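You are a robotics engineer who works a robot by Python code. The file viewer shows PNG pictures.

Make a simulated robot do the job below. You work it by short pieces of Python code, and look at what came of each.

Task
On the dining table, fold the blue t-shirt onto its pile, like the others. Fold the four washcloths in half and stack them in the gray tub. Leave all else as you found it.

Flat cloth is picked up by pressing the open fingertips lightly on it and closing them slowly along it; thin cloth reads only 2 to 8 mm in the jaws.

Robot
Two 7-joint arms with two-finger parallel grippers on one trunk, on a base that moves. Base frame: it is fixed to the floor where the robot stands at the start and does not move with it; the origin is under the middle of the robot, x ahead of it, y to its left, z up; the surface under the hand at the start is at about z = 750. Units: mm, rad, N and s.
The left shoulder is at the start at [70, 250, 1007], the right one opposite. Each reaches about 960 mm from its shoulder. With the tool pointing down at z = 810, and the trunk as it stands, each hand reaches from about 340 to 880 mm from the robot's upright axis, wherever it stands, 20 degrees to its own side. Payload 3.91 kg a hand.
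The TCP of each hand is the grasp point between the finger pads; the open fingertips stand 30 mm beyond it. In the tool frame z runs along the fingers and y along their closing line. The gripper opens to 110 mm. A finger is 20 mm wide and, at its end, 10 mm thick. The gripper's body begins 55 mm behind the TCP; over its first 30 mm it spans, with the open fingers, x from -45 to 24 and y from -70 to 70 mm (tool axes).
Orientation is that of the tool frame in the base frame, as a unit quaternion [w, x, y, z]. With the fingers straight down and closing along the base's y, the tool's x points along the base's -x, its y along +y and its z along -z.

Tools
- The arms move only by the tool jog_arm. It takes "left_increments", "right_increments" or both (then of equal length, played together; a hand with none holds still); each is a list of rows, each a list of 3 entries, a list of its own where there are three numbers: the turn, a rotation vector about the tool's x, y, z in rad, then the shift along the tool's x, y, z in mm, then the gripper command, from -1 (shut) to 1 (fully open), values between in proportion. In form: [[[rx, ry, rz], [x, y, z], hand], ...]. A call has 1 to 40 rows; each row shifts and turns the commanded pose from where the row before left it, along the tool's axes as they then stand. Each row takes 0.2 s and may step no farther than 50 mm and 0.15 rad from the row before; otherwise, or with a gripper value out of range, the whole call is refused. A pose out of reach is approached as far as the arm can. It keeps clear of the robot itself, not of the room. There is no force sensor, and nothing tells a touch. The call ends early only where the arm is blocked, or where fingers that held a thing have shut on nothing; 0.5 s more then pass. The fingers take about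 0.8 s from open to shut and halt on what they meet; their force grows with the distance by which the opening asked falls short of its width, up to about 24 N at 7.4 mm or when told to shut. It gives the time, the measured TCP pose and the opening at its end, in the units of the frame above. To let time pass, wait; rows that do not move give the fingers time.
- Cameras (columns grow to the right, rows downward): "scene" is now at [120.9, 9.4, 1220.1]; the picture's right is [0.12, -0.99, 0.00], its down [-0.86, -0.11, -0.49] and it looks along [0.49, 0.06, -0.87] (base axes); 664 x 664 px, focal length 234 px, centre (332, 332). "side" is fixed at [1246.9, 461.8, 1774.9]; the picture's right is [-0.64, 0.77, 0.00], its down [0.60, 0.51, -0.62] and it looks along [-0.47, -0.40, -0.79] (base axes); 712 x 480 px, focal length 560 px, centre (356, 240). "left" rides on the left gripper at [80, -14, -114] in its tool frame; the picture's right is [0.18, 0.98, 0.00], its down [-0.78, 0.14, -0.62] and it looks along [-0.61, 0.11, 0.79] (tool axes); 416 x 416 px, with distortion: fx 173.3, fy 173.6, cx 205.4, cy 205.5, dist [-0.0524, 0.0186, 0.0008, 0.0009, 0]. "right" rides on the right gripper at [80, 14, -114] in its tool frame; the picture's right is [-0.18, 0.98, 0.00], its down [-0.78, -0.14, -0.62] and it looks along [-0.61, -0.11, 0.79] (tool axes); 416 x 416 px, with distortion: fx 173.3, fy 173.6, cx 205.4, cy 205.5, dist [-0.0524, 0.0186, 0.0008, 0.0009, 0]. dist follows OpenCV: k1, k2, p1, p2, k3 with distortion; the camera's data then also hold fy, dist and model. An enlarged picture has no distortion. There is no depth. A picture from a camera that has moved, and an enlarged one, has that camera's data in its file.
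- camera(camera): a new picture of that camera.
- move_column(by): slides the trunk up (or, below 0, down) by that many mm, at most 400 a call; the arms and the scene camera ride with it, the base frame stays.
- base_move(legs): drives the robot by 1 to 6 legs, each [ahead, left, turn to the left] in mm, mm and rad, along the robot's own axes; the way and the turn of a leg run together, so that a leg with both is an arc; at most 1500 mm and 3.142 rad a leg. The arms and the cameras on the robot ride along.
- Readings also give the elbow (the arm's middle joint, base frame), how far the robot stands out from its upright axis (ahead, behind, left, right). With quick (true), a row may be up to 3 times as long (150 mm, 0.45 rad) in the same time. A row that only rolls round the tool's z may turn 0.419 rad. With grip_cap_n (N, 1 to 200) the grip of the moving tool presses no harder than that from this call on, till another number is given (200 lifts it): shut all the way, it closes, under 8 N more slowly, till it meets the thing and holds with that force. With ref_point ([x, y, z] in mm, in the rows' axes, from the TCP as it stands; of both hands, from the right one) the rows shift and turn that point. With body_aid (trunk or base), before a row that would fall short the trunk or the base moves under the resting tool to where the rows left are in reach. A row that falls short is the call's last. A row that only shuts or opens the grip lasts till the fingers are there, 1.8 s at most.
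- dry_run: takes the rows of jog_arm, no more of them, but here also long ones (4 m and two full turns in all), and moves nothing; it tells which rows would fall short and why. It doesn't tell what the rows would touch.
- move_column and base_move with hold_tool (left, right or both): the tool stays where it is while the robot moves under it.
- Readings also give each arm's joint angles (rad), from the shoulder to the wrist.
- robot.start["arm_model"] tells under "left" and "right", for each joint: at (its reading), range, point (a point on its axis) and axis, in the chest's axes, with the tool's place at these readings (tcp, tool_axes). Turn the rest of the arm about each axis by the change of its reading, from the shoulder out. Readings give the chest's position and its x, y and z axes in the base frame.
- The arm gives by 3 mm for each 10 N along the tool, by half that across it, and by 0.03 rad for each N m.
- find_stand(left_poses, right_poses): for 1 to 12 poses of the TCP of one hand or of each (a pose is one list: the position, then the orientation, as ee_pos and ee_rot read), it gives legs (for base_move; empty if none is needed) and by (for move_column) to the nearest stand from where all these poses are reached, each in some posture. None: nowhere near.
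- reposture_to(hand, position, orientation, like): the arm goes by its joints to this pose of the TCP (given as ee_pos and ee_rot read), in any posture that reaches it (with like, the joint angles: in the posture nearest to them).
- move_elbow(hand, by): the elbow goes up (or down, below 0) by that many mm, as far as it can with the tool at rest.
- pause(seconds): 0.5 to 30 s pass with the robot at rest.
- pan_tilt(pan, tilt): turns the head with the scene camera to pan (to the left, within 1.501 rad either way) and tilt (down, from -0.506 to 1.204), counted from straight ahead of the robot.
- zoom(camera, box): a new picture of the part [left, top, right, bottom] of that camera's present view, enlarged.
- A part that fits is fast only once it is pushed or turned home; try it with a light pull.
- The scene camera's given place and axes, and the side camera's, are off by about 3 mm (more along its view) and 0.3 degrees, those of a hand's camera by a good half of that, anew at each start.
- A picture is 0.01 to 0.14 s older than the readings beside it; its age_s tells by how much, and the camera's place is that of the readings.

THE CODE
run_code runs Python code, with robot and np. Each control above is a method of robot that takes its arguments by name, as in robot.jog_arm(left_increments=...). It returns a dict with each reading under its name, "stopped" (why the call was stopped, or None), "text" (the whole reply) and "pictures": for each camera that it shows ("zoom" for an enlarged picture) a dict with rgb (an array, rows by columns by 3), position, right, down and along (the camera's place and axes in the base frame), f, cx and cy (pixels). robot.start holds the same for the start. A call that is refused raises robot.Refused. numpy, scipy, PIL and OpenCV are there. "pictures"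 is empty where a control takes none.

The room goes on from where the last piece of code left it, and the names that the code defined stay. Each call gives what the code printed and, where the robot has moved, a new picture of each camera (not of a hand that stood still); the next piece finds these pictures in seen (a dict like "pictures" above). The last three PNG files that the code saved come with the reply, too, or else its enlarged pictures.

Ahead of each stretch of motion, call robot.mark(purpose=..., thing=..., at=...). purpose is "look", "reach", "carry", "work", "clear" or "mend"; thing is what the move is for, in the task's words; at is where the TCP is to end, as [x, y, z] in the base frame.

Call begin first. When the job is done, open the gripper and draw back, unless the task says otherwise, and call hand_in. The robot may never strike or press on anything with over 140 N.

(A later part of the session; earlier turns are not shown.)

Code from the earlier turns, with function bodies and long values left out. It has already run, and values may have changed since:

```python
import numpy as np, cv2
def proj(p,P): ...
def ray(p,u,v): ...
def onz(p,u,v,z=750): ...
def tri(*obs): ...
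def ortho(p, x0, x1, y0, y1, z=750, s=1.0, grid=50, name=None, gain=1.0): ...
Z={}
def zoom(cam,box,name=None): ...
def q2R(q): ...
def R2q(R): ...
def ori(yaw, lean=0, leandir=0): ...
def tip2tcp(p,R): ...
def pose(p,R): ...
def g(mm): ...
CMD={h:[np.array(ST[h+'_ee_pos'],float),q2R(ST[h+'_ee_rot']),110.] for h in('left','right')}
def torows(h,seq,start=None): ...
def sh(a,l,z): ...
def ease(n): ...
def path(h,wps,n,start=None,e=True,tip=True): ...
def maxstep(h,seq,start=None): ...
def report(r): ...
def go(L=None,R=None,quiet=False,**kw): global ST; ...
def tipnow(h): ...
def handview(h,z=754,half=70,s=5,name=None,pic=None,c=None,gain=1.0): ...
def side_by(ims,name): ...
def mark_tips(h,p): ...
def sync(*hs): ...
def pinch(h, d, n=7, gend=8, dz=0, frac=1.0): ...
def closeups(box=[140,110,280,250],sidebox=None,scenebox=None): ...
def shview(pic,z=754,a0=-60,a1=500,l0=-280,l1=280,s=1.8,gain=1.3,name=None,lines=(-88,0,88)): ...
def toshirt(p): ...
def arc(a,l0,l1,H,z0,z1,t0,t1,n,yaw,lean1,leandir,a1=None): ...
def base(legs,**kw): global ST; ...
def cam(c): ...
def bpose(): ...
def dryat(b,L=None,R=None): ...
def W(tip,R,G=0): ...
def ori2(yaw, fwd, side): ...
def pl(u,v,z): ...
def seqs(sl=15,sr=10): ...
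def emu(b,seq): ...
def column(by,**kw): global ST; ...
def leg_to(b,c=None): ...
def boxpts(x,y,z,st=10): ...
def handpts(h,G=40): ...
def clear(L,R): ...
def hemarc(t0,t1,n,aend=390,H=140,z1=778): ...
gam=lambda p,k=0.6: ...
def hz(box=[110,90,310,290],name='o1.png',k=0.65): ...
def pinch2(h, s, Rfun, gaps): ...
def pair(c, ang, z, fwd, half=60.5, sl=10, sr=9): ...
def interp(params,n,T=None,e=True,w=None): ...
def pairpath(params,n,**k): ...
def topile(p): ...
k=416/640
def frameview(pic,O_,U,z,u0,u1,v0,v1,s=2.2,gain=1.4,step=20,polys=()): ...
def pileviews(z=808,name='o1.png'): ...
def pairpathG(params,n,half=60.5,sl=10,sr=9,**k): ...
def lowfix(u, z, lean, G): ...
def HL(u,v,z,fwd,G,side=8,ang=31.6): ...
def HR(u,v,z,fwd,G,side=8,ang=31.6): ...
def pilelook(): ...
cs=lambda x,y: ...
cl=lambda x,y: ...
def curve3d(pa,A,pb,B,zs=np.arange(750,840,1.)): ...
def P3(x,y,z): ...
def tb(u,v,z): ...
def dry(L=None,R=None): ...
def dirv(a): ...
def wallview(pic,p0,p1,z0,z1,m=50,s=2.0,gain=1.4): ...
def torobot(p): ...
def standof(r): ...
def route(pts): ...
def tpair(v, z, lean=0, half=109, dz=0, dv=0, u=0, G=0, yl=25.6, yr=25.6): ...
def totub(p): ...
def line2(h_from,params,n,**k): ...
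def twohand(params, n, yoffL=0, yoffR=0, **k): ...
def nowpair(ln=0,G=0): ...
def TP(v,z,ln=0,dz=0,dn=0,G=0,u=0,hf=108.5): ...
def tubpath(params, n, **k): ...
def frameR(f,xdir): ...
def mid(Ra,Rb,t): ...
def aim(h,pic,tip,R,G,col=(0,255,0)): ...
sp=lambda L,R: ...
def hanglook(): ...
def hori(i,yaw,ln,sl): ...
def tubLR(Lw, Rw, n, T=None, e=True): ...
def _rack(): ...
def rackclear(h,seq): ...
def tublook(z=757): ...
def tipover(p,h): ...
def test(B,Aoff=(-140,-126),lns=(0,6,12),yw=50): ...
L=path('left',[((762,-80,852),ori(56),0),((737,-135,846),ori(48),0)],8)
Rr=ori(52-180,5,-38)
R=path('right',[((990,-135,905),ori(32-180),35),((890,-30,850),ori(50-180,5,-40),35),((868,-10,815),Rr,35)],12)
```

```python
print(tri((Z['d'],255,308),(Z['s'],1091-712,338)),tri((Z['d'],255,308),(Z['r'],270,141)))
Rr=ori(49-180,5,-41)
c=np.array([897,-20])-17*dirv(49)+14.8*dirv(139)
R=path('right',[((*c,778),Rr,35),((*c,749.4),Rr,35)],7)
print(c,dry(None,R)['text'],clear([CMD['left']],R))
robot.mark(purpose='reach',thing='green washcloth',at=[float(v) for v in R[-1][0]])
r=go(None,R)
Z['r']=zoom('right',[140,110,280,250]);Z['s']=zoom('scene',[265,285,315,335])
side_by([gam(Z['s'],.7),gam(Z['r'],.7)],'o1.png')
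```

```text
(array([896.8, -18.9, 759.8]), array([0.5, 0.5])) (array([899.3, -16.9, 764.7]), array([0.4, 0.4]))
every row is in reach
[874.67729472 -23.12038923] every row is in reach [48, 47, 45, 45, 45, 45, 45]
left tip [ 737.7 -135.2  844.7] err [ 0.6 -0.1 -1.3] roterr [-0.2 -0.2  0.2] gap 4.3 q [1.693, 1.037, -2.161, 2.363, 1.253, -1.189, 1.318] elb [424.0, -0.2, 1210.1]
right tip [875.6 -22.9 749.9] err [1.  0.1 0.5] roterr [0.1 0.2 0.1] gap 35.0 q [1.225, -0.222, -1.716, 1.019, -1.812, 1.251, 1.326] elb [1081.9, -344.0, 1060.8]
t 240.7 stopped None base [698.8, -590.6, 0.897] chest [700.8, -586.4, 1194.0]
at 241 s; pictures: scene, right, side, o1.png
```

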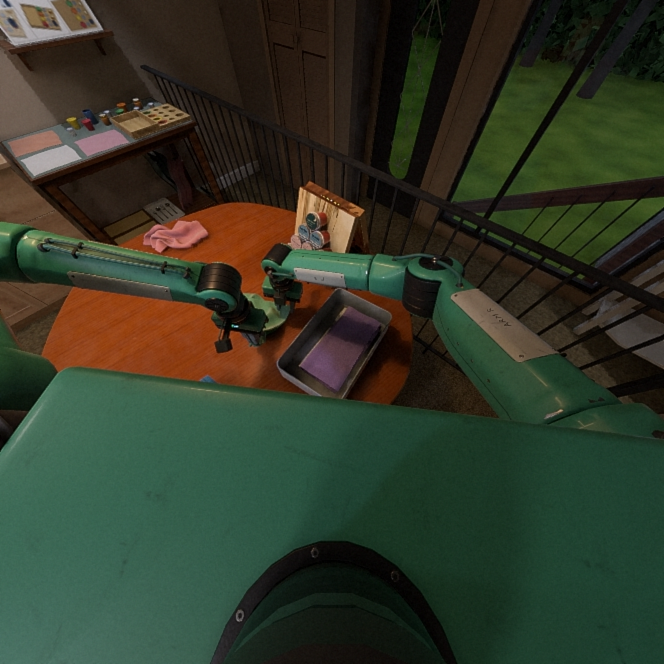

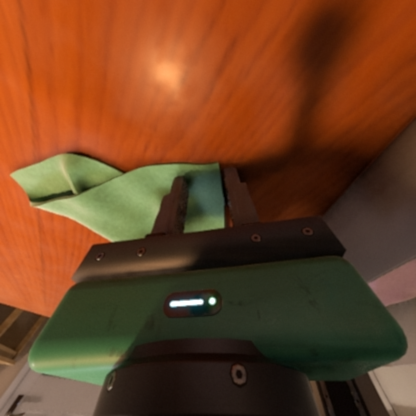

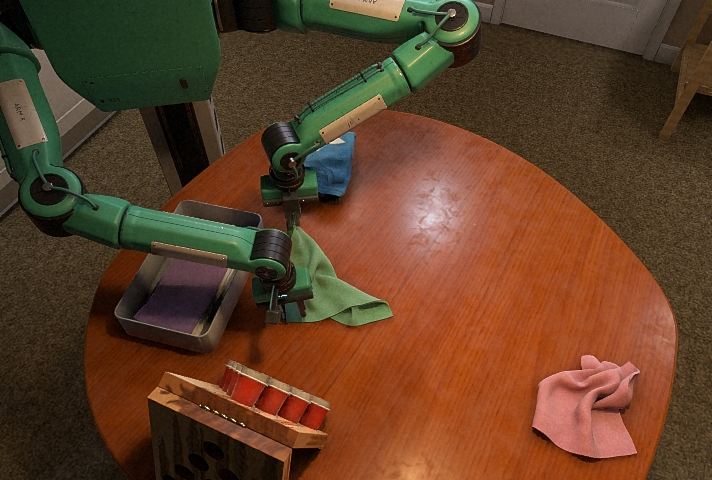

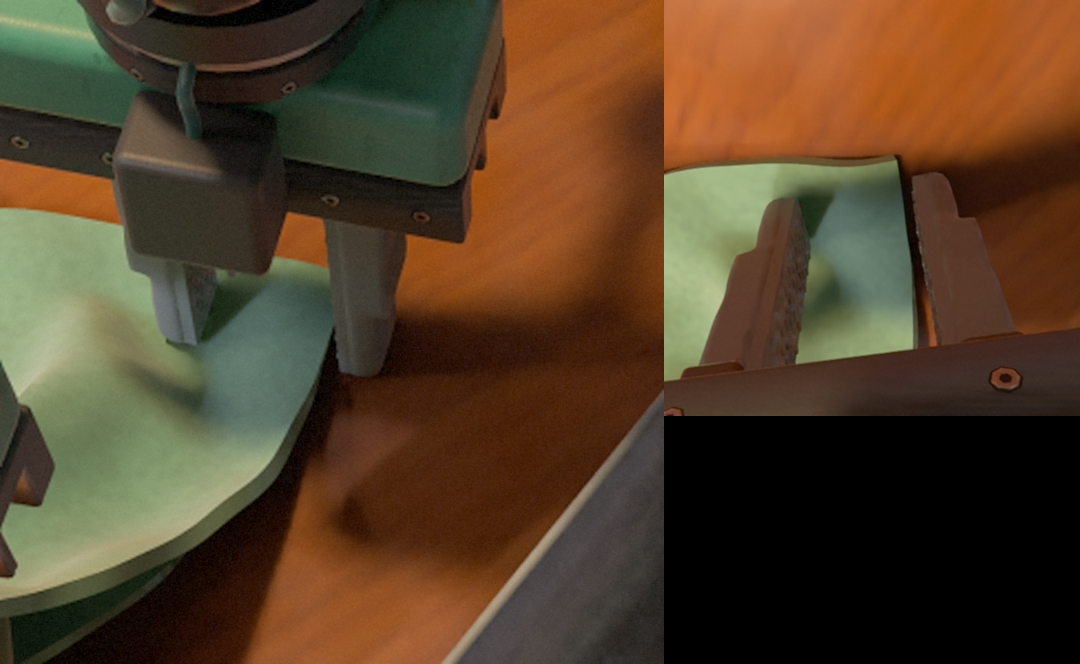

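```python
p,Q,G=CMD['right']
first=(p+[0,0,-2.0],Q,G)
sv=list(CMD['right']);CMD['right']=list(first)
R=[first]+pinch('right',dirv(139),n=5,gend=6);CMD['right']=sv
robot.mark(purpose='reach',thing='green washcloth',at=[float(v) for v in R[-1][0]])
r=go(None,R)
Z['r']=zoom('right',[140,110,280,250]);Z['s']=zoom('scene',[265,285,315,335])
side_by([gam(Z['s'],.7),gam(Z['r'],.7)],'o1.png')
```

```text
left tip [ 737.7 -135.4  844.9] err [ 0.6 -0.3 -1.1] roterr [-0.2 -0.2  0.2] gap 4.3 q [1.693, 1.037, -2.161, 2.363, 1.253, -1.189, 1.318] elb [424.0, -0.2, 1210.1]
right tip [864.4 -13.6 749.8] err [0.7 0.  2.4] roterr [-0.   0.1  0.2] gap 7.8 q [1.218, -0.267, -1.714, 0.956, -1.805, 1.253, 1.306] elb [1065.0, -337.8, 1060.8]
t 247.5 stopped None base [698.8, -590.6, 0.897] chest [700.7, -586.5, 1194.3]
at 248 s; pictures: scene, right, side, o1.png
```

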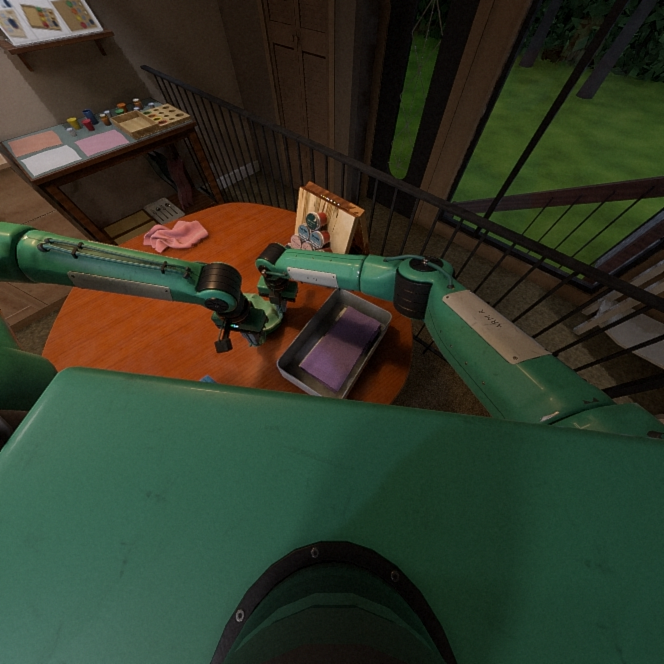

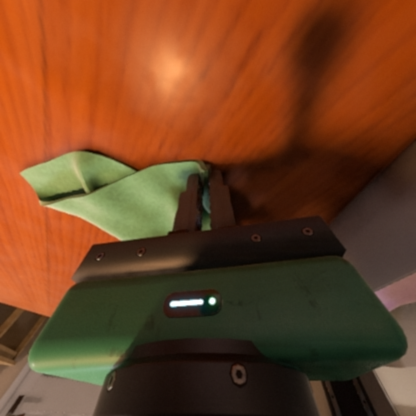

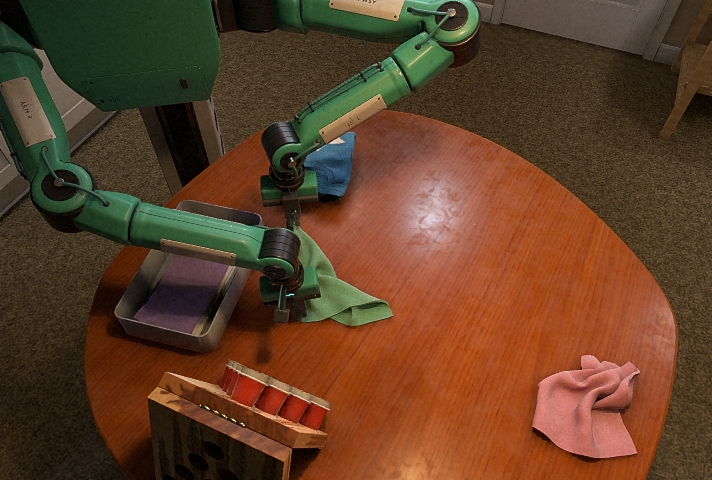

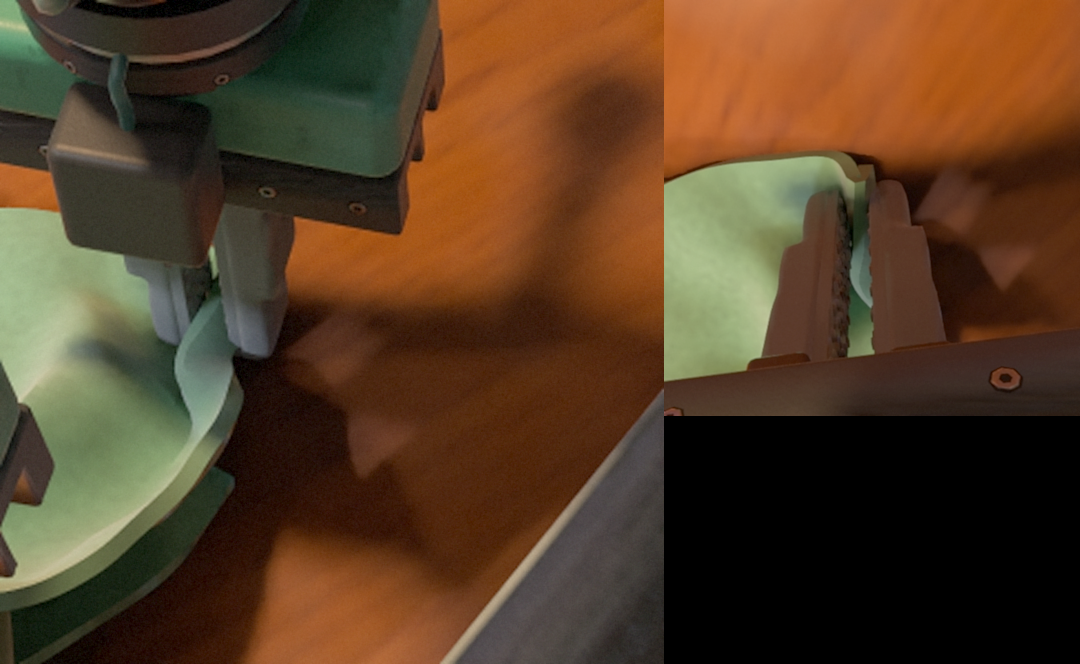

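```python
YO=[0,-180]
def TW(i,u,v,z,yaw,ln=0,sl=0,G=0): return (tb(u,v,z),hori(i,yaw,ln,sl),G)
print(totub(tipnow('left')[0]),totub(tipnow('right')[0]))
T=[1,2.4,4,5.2]
Lw=[TW(0,-146,178,875,46),TW(0,-135,168,965,38),TW(0,-112,140,1075,29),TW(0,-98,74,1092,25.6)]
Rw=[TW(1,38,232,812,46),TW(1,68,205,955,38),TW(1,95,150,1075,29,0,3),TW(1,110,74,1092,25.6,0,5)]
L=path('left',[w+(t,) for w,t in zip(Lw,T)],20);R=path('right',[w+(t,) for w,t in zip(Rw,T)],20)
print(sp(L,R),clear(L,R),rackclear('right',R),maxstep('right',R),dry(L,R)['text'])
```

```text
[-141.7  179.4  844.9] [ 25.2 234.5 749.8]
every row is in reach
[201, 201, 201, 201, 201, 202, 202, 203, 205, 207, 208, 208, 207, 207, 207, 207, 207, 207, 207, 208] [45, 48, 52, 55, 59, 64, 68, 69, 70, 74, 77, 79, 81, 82, 83, 84, 84, 85, 86, 87] 88 (np.float64(36.27044446676516), np.float64(0.03356200268507297)) every row is in reach
at 248 s; pictures: scene, side
```

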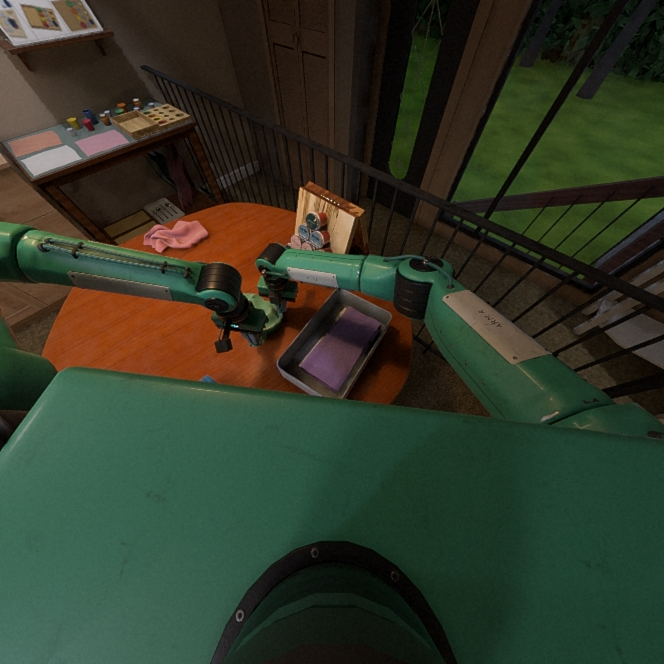

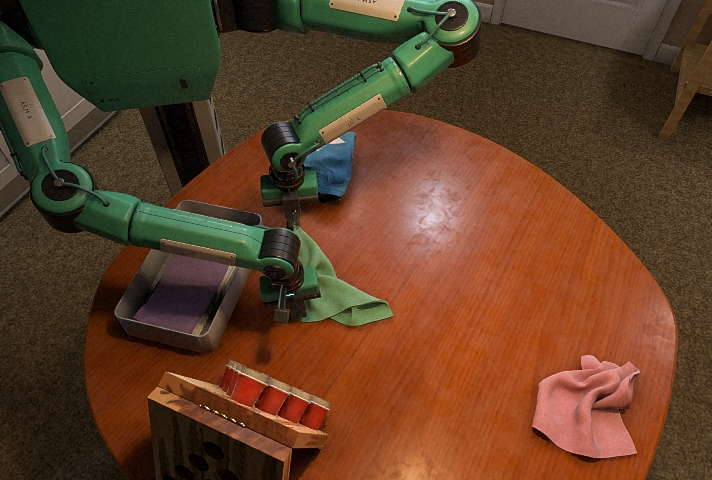

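```python
robot.mark(purpose='carry',thing='green washcloth',at=[float(v) for v in L[-1][0]])
r=go(L,R)
hanglook()
```

```text
left tip [ 823.4 -212.  1090.8] err [ 0.8 -0.5 -1.2] roterr [ 0.1 -0.1 -0.1] gap 4.0 q [2.135, 0.744, -1.775, 2.342, 1.991, -1.428, 1.077] elb [513.1, -15.0, 1358.0]
right tip [1011.5 -122.1 1092.2] err [ 1.3 -0.2  0.2] roterr [-0.3  0.1 -0. ] gap 6.5 q [1.667, 0.183, -1.395, 1.485, -1.403, 1.754, 1.784] elb [1228.0, -419.0, 1238.0]
t 252.0 stopped None base [698.8, -590.6, 0.897] chest [702.4, -587.0, 1196.5]
at 253 s; pictures: scene, right, left, side, o2.png, o1.png
```

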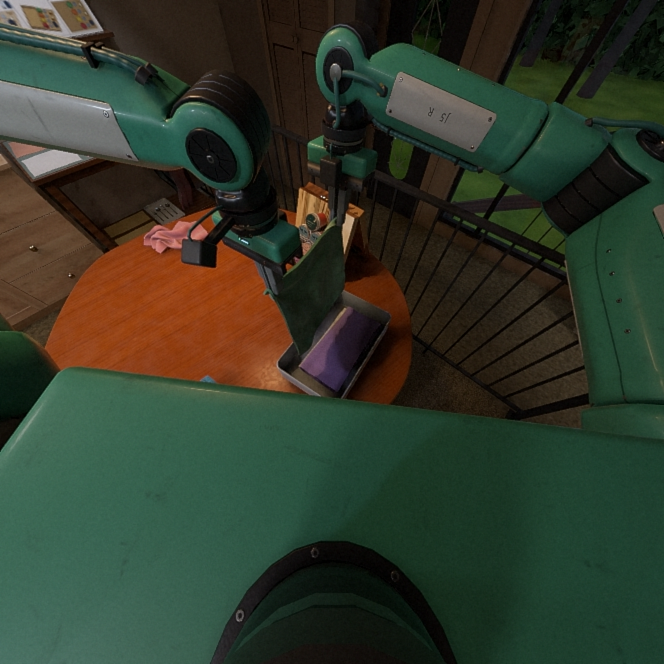

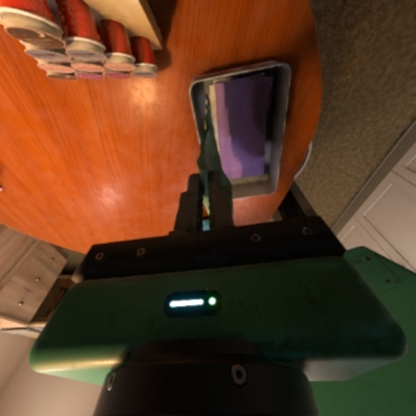

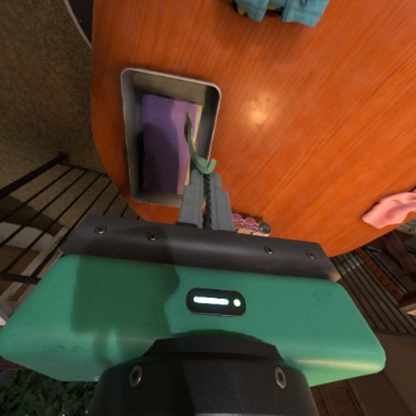

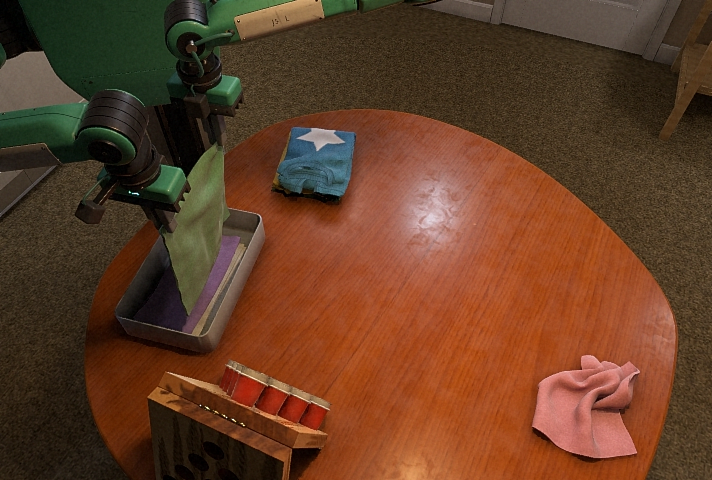

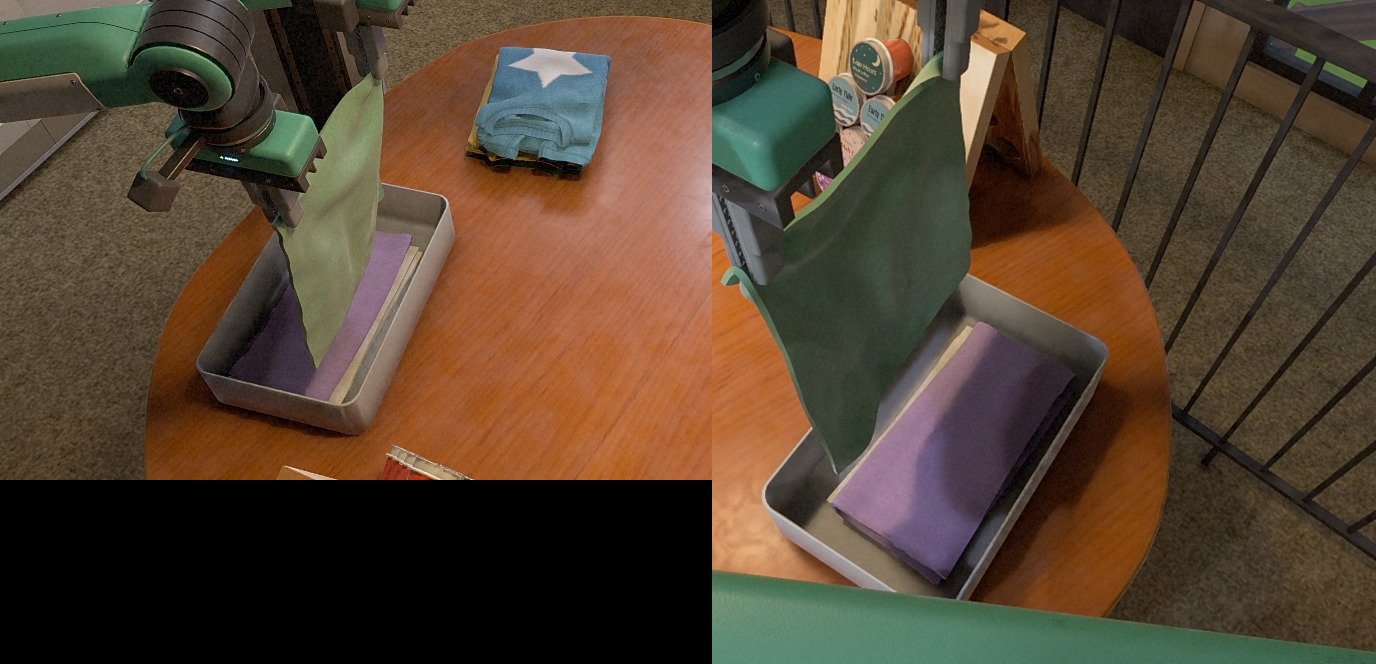

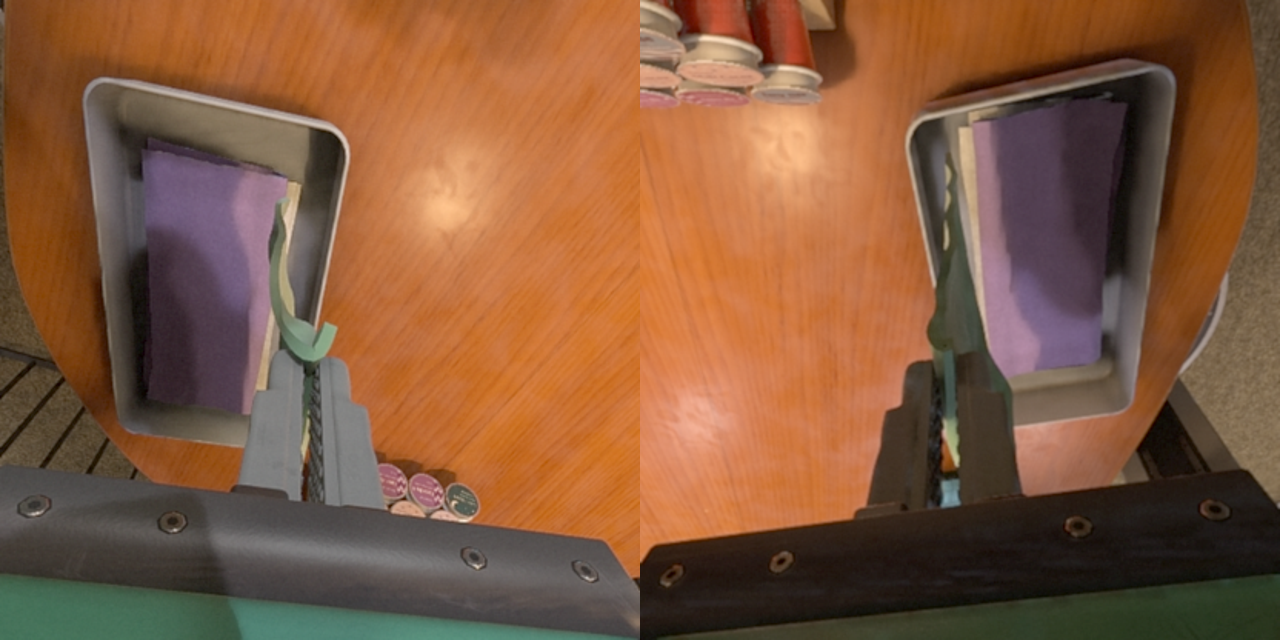

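```python
for nm,a,b in [('right bottom',(317,369),(970-712,272)),('left bottom',(383,198),(836-712,473)),('purple far R',(411,234),(833-712,502)),('purple near R',(231,376),(1076-712,376))]:
    X,res=tri((Z['d'],*a),(Z['s'],*b));print(nm,totub(X),res)
print(totub(tri((Z['l'],282*k,200*k),(Z['s'],836-712,473))[0]),totub(tri((Z['r'],(949-640)*k,155*k),(Z['d'],317,369))[0]))
print(curve3d(Z['s'],[(150,455),(166,420),(180,392),(205,355),(232,310)],Z['d'],[(383,198),(378,215),(374,245),(362,277),(350,305),(335,340),(317,369)],zs=np.arange(820,900,1.)).round(0).tolist())
print([totub(q) for q in curve3d(Z['s'],[(150,455),(166,420),(180,392),(205,355),(232,310)],Z['d'],[(383,198),(378,215),(374,245),(362,277),(350,305),(335,340),(317,369)],zs=np.arange(820,900,1.))])
print([totub(q) for q in curve3d(Z['s'],[(90,222),(120,185),(160,135),(200,85)],Z['d'],[(370,78),(345,98),(325,130),(312,160)],zs=np.arange(1040,1130,1.))])
```

```text
right bottom [137.   56.2 862.8] [1.3 1.3]
left bottom [-108.5   34.9  867.6] [4.5 4.5]
purple far R [-114.4   51.3  790.3] [0.5 0.5]
purple near R [134.7 -76.5 785.6] [0. 0.]
[-106.6   49.4  839.3] [142.8  63.9 878.5]
[[854.0, -243.0, 860.0], [883.0, -218.0, 854.0], [908.0, -200.0, 856.0], [948.0, -177.0, 855.0], [996.0, -149.0, 859.0]]
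[array([-83.5,  32.5, 860. ]), array([-45.9,  42.4, 854. ]), array([-16.2,  47.4, 856. ]), array([ 30. ,  50.6, 855. ]), array([ 85.2,  55.6, 859. ])]
[array([ -60. ,   68.2, 1100. ]), array([ -31.6,   66.4, 1107. ]), array([  14.,   69., 1110.]), array([  60.4,   69.8, 1116. ])]
at 253 s; pictures: none, as the robot has not moved
```

```python
Z['d']=zoom('side',[130,190,290,350]);Z['s']=zoom('scene',[270,270,390,390]);Z['l']=zoom('left',[150,80,250,180]);Z['r']=zoom('right',[160,70,260,170])
side_by([gam(Z['d'],.7),gam(Z['s'],.6)],'o2.png');side_by([gam(Z['l'],.6),gam(Z['r'],.6)],'o1.png')
```

```text
at 255 s; pictures: o2.png, o1.png
```

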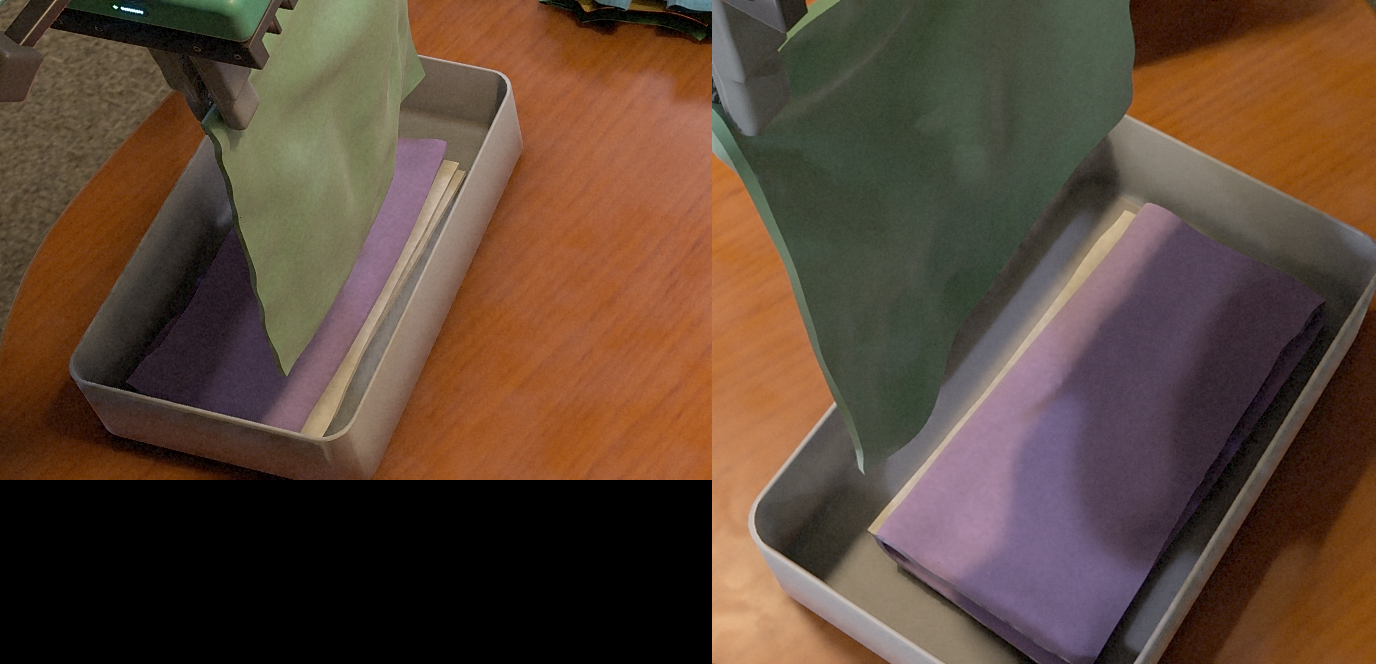

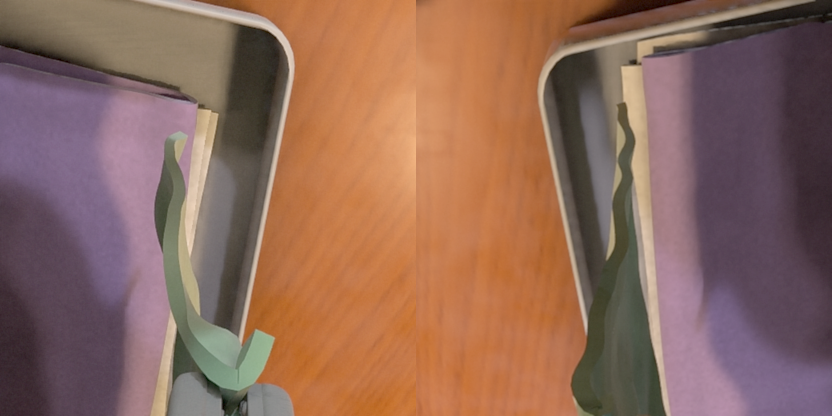

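```python
for nm,obs in [('right bottom',[(Z['d'],287,376),(Z['s'],1131-712,108)]),('left bottom',[(Z['d'],425,74),(Z['s'],863-712,472)]),('left bottom l',[(Z['d'],425,74),(Z['l'],184,135)]),('right bottom r',[(Z['d'],287,376),(Z['r'],622-416,103)]),('purple far L',[(Z['d'],445,141),(Z['s'],879-712,533)]),('purple near R',[(Z['d'],127,385),(Z['s'],1324-712,300)])]:
    X,res=tri(*obs);print(nm,totub(X),res)
print([totub(q) for q in curve3d(Z['s'],[(190,448),(218,415),(236,355),(265,305),(310,240),(360,172),(400,128)],Z['d'],[(425,74),(402,102),(396,140),(392,185),(365,240),(335,300),(310,340),(287,376)],zs=np.arange(820,900,1.))])
print(totub(tri((Z['d'],248,128),(Z['d'],248,128),(Z['s'],0,0))[0]))
```

```text
right bottom [137.7  58.2 863.2] [1. 1.]
left bottom [-113.2   49.6  866.3] [0.5 0.5]
left bottom l [-115.1   48.7  864.2] [0.2 0.2]
right bottom r [137.9  58.5 862.8] [1.1 1.1]
purple far L [-113.8   51.2  789.1] [0.4 0.4]
purple near R [134.2 -77.  788.9] [0.8 0.8]
[array([-92.1,  42.9, 862. ]), array([-67.9,  45.1, 853. ]), array([-37.5,  55.6, 856. ]), array([ -5.3,  60.6, 854. ]), array([ 38.1,  62.1, 857. ]), array([ 86.8,  62.6, 860. ]), array([122.6,  59.8, 861. ])]
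[  36.6   82.2 1034.9]
at 255 s; pictures: none, as the robot has not moved
```

```python
L,R=tubLR([(-99,76,1042,0,0,0),(-99,71,1015,0,0,0),(-99,26,1001,-2,0,0),(-99,-24,963,-3,0,0),(-99,-60,914,-3,0,0)],
          [(110,66,1042,0,0,5),(110,60,1014,0,0,5),(110,16,1000,-2,0,6),(110,-32,962,-3,0,7),(110,-66,914,-3,0,8)],20,T=[0,1,1.8,2.9,4.1,5.3])
print(sp(L,R),dry(L,R)['text'])
robot.mark(purpose='work',thing='green washcloth',at=[float(v) for v in L[-1][0]])
r=go(L,R)
tublook(785)
```

```text
every row is in reach
[208, 208, 208, 209, 209, 209, 209, 209, 209, 209, 209, 209, 209, 209, 209, 209, 209, 209, 209, 209] every row is in reach
left tip [ 880.5 -332.9  912.6] err [ 0.8  0.  -1.4] roterr [-0.  -0.1  0.3] gap 4.0 q [1.806, 0.213, -1.963, 2.334, 1.504, -1.218, 1.618] elb [739.0, -38.1, 1280.9]
right tip [1071.  -248.2  913.7] err [ 0.4 -0.1 -0.4] roterr [-0.2  0.2 -0.2] gap 6.5 q [1.382, 0.579, -1.511, 1.913, -1.611, 1.499, 1.798] elb [1309.0, -555.0, 1133.2]
t 260.5 stopped None base [698.8, -590.6, 0.897] chest [703.4, -587.7, 1196.0]
at 261 s; pictures: scene, right, left, side, o2.png, o1.png
```

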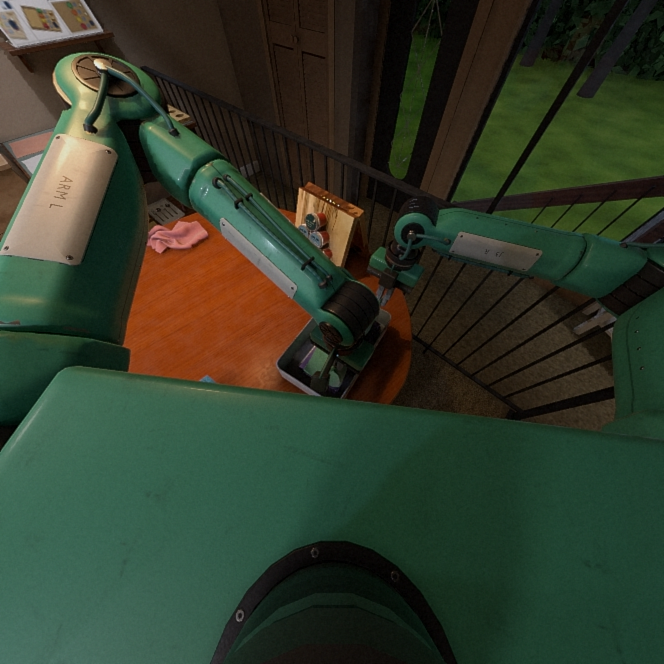

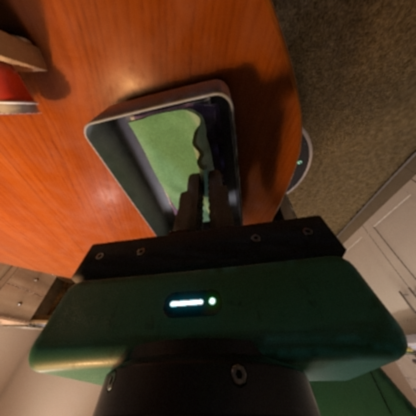

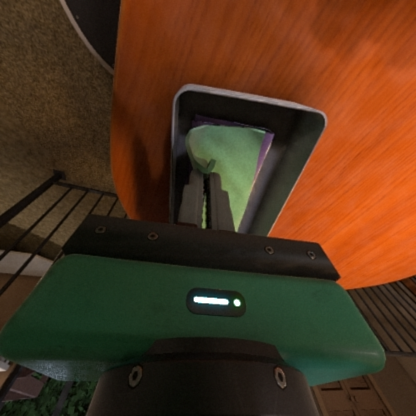

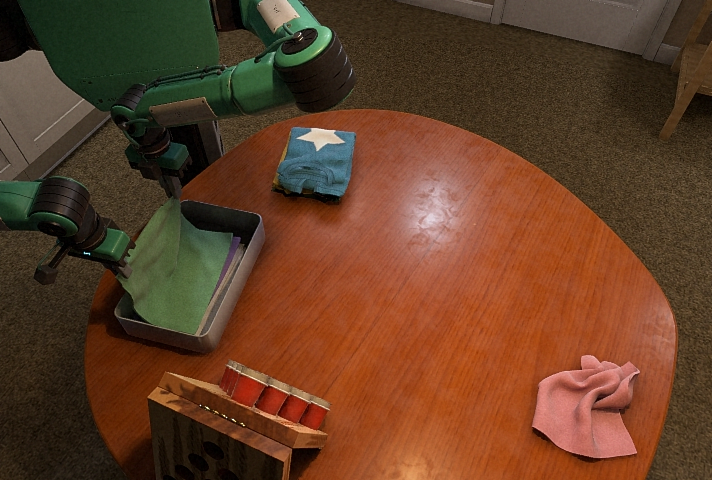

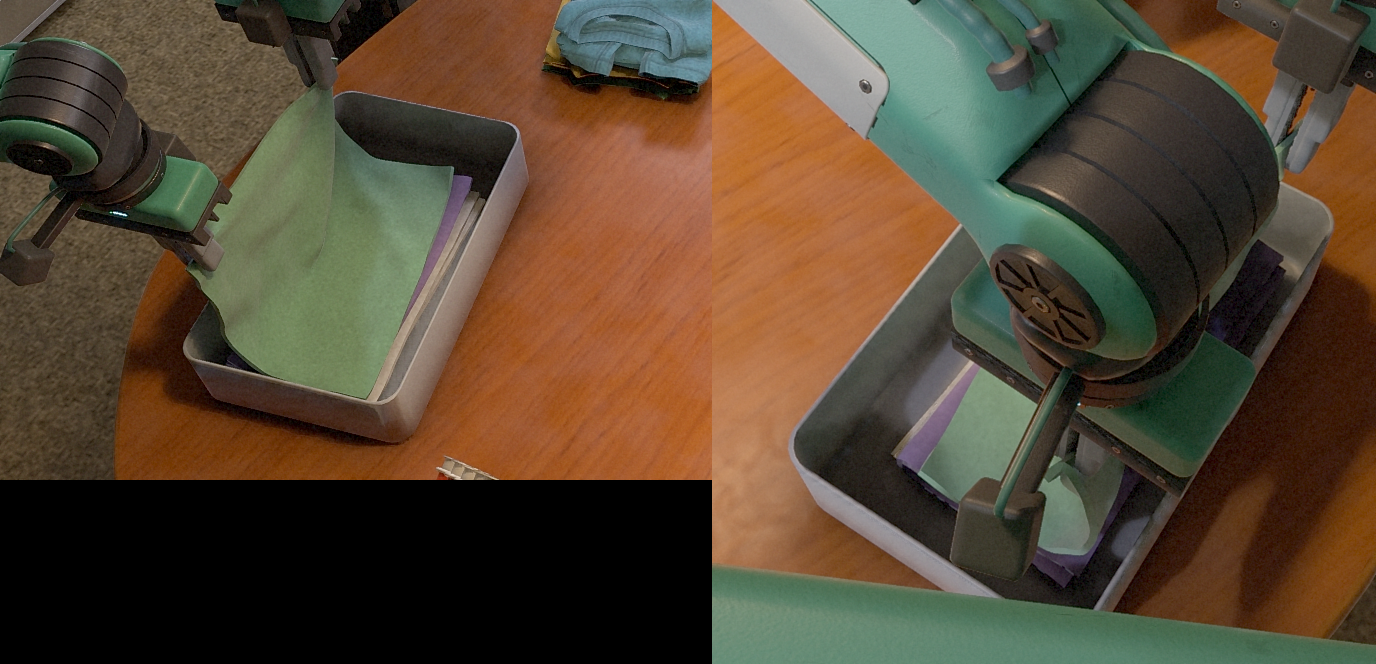

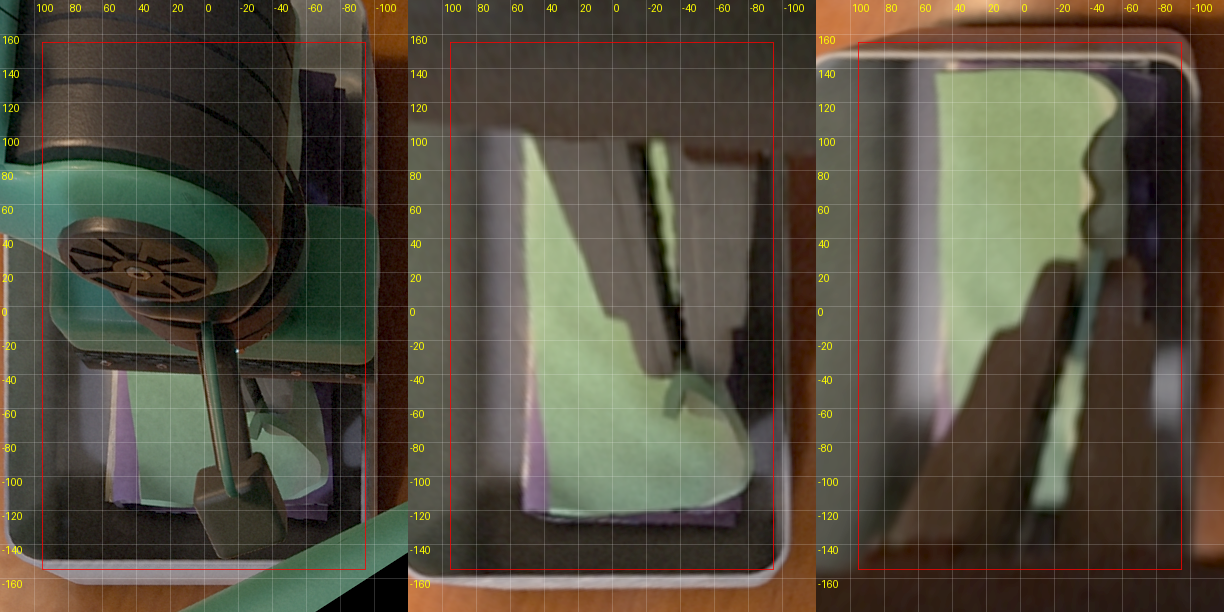

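```python
L,R=tubLR([(-99,-64,887,-1,0,0),(-99,-32,866,4,0,0),(-99,0,828,8,0,0),(-99,14,799,9,0,0)],
          [(110,-62,887,-1,0,8),(110,-25,866,4,0,7),(110,9,828,8,0,6),(110,24,799,9,0,6)],14)
print(sp(L,R),dry(L,R)['text'])
robot.mark(purpose='work',thing='green washcloth',at=[float(v) for v in L[-1][0]])
r=go(L,R)
tublook(792)
Z['l2']=zoom('left',[140,120,280,260]);Z['r2']=zoom('right',[140,130,280,270]);side_by([gam(Z['l2'],.6),gam(Z['r2'],.7)],'o3.png')
```

```text
every row is in reach
[209, 209, 209, 209, 209, 209, 209, 209, 209, 209, 209, 209, 209, 209] every row is in reach
left tip [ 847.7 -265.   798.1] err [ 0.2  1.1 -0.9] roterr [ 0.1  0.2 -0.1] gap 4.0 q [1.602, 0.527, -2.206, 2.267, 1.196, -0.941, 1.415] elb [624.9, 13.1, 1195.0]
right tip [1032.1 -166.5  798.9] err [ 0.4  0.2 -0. ] roterr [ 0.1  0.2 -0.3] gap 6.5 q [1.292, 0.215, -1.658, 1.464, -1.702, 1.538, 1.681] elb [1228.0, -438.9, 1086.1]
t 264.5 stopped None base [698.8, -590.6, 0.897] chest [702.4, -586.9, 1195.7]
at 265 s; pictures: scene, right, left, side, o2.png, o1.png, o3.png
```

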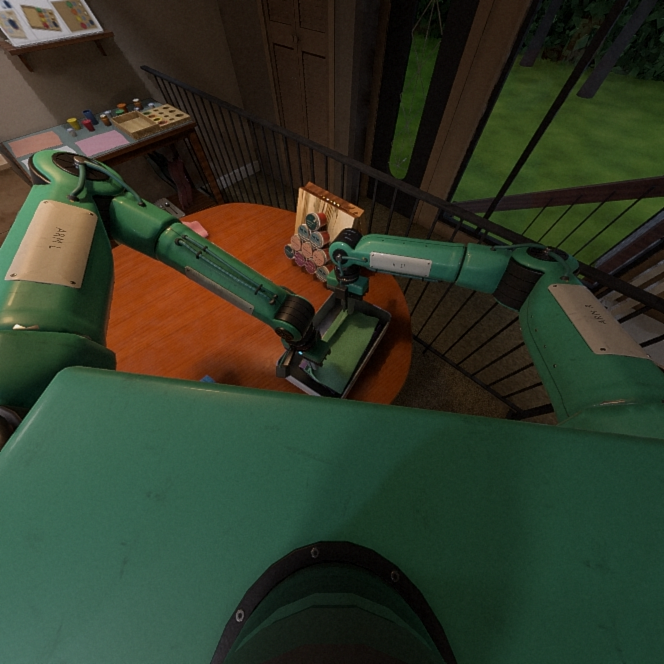

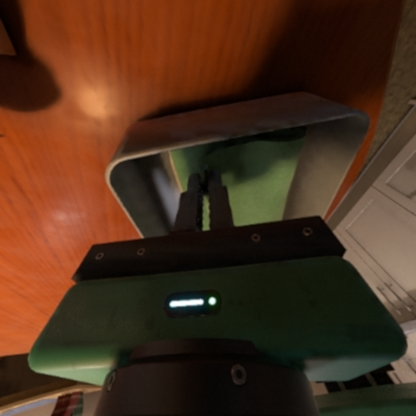

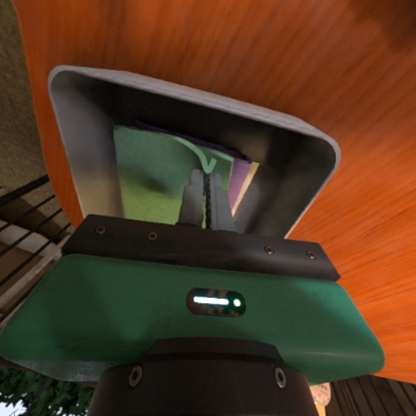

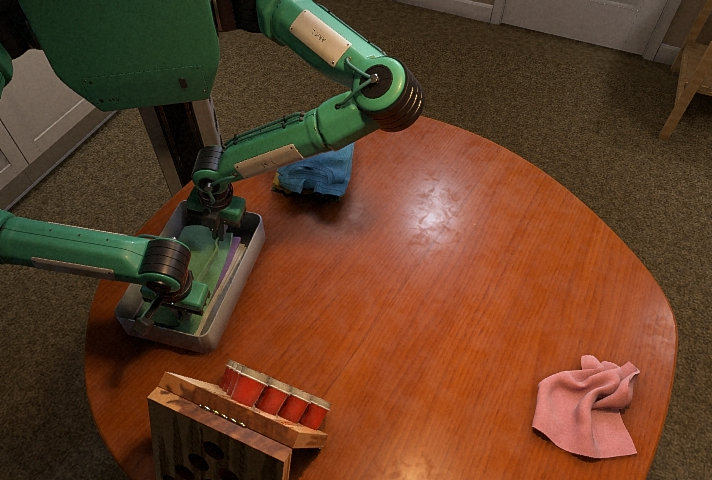

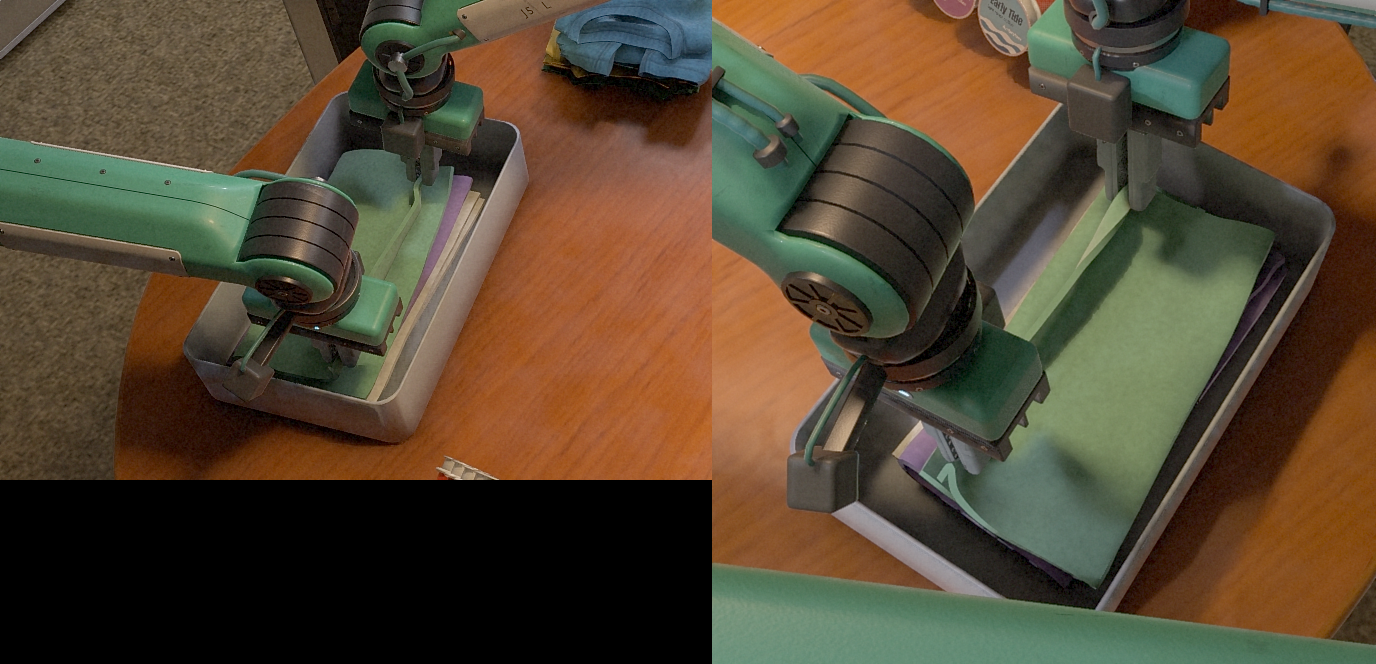

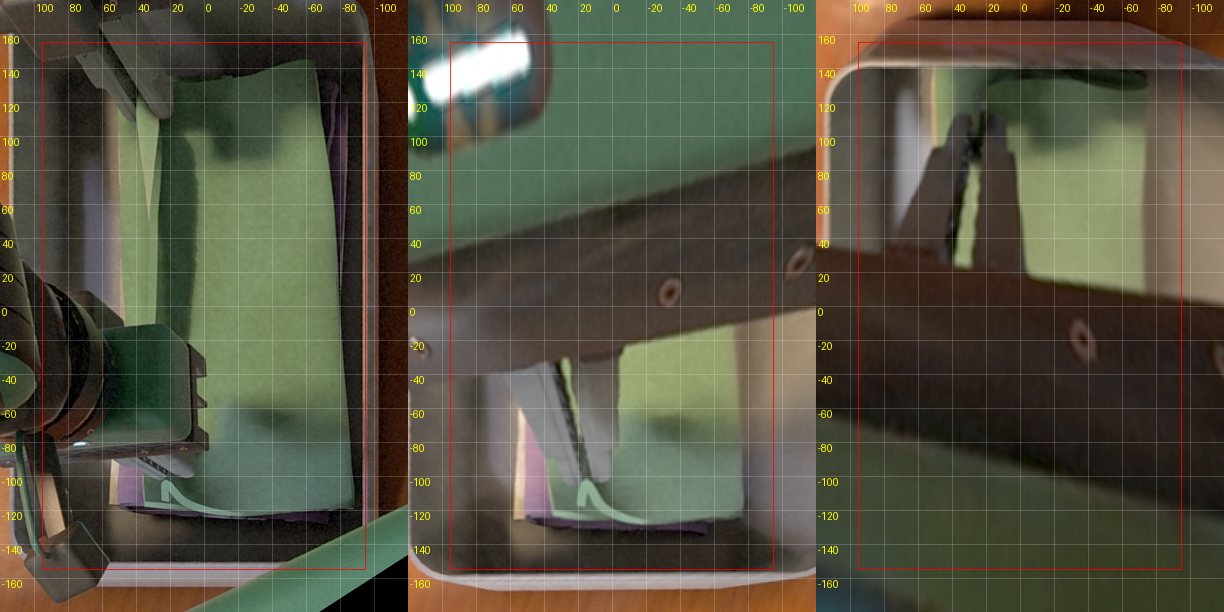

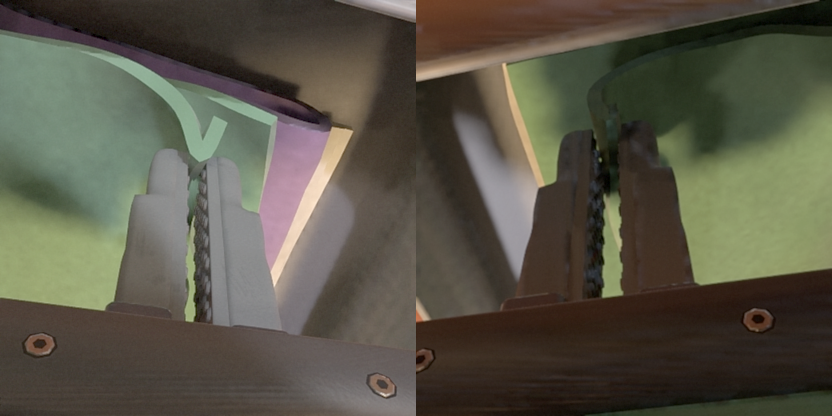

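```python
L1,R1=tubLR([(-99,21,799,7,24,0)],[(110,31,799,7,24,6)],3)
sv={h:list(CMD[h]) for h in CMD}
CMD['left']=list(L1[-1]);CMD['right']=list(R1[-1])
L2,R2=tubLR([(-99,40,802,3,26,0),(-99,48,825,0,28,0),(-99,50,905,0,35,0)],[(110,50,802,3,26,6),(110,57,825,0,28,6),(110,55,905,0,35,6)],8,T=[0,1.5,2.5,5])
for h in CMD: CMD[h]=sv[h]
L=L1+L2;R=R1+R2
print(dry(L,R)['text'],rackclear('right',R))
robot.mark(purpose='clear',thing='green washcloth',at=[float(v) for v in L[-1][0]])
r=go(L,R)
tublook(794)
```

```text
every row is in reach
every row is in reach 71
left tip [ 832.5 -233.1  904.3] err [ 0.4  0.6 -0.7] roterr [ 0.  0. -0.] gap 34.1 q [1.88, 0.564, -2.129, 2.386, 1.464, -1.119, 1.349] elb [603.1, 4.9, 1290.0]
right tip [1019.9 -138.5  904.8] err [ 1.5  0.2 -0.2] roterr [ 0.1  0.  -0.2] gap 33.5 q [1.412, 0.25, -1.543, 1.569, -1.627, 1.539, 1.742] elb [1243.2, -441.1, 1133.0]
t 267.8 stopped None base [698.8, -590.6, 0.897] chest [702.5, -586.8, 1194.4]
at 268 s; pictures: scene, right, left, side, o2.png, o1.png
```

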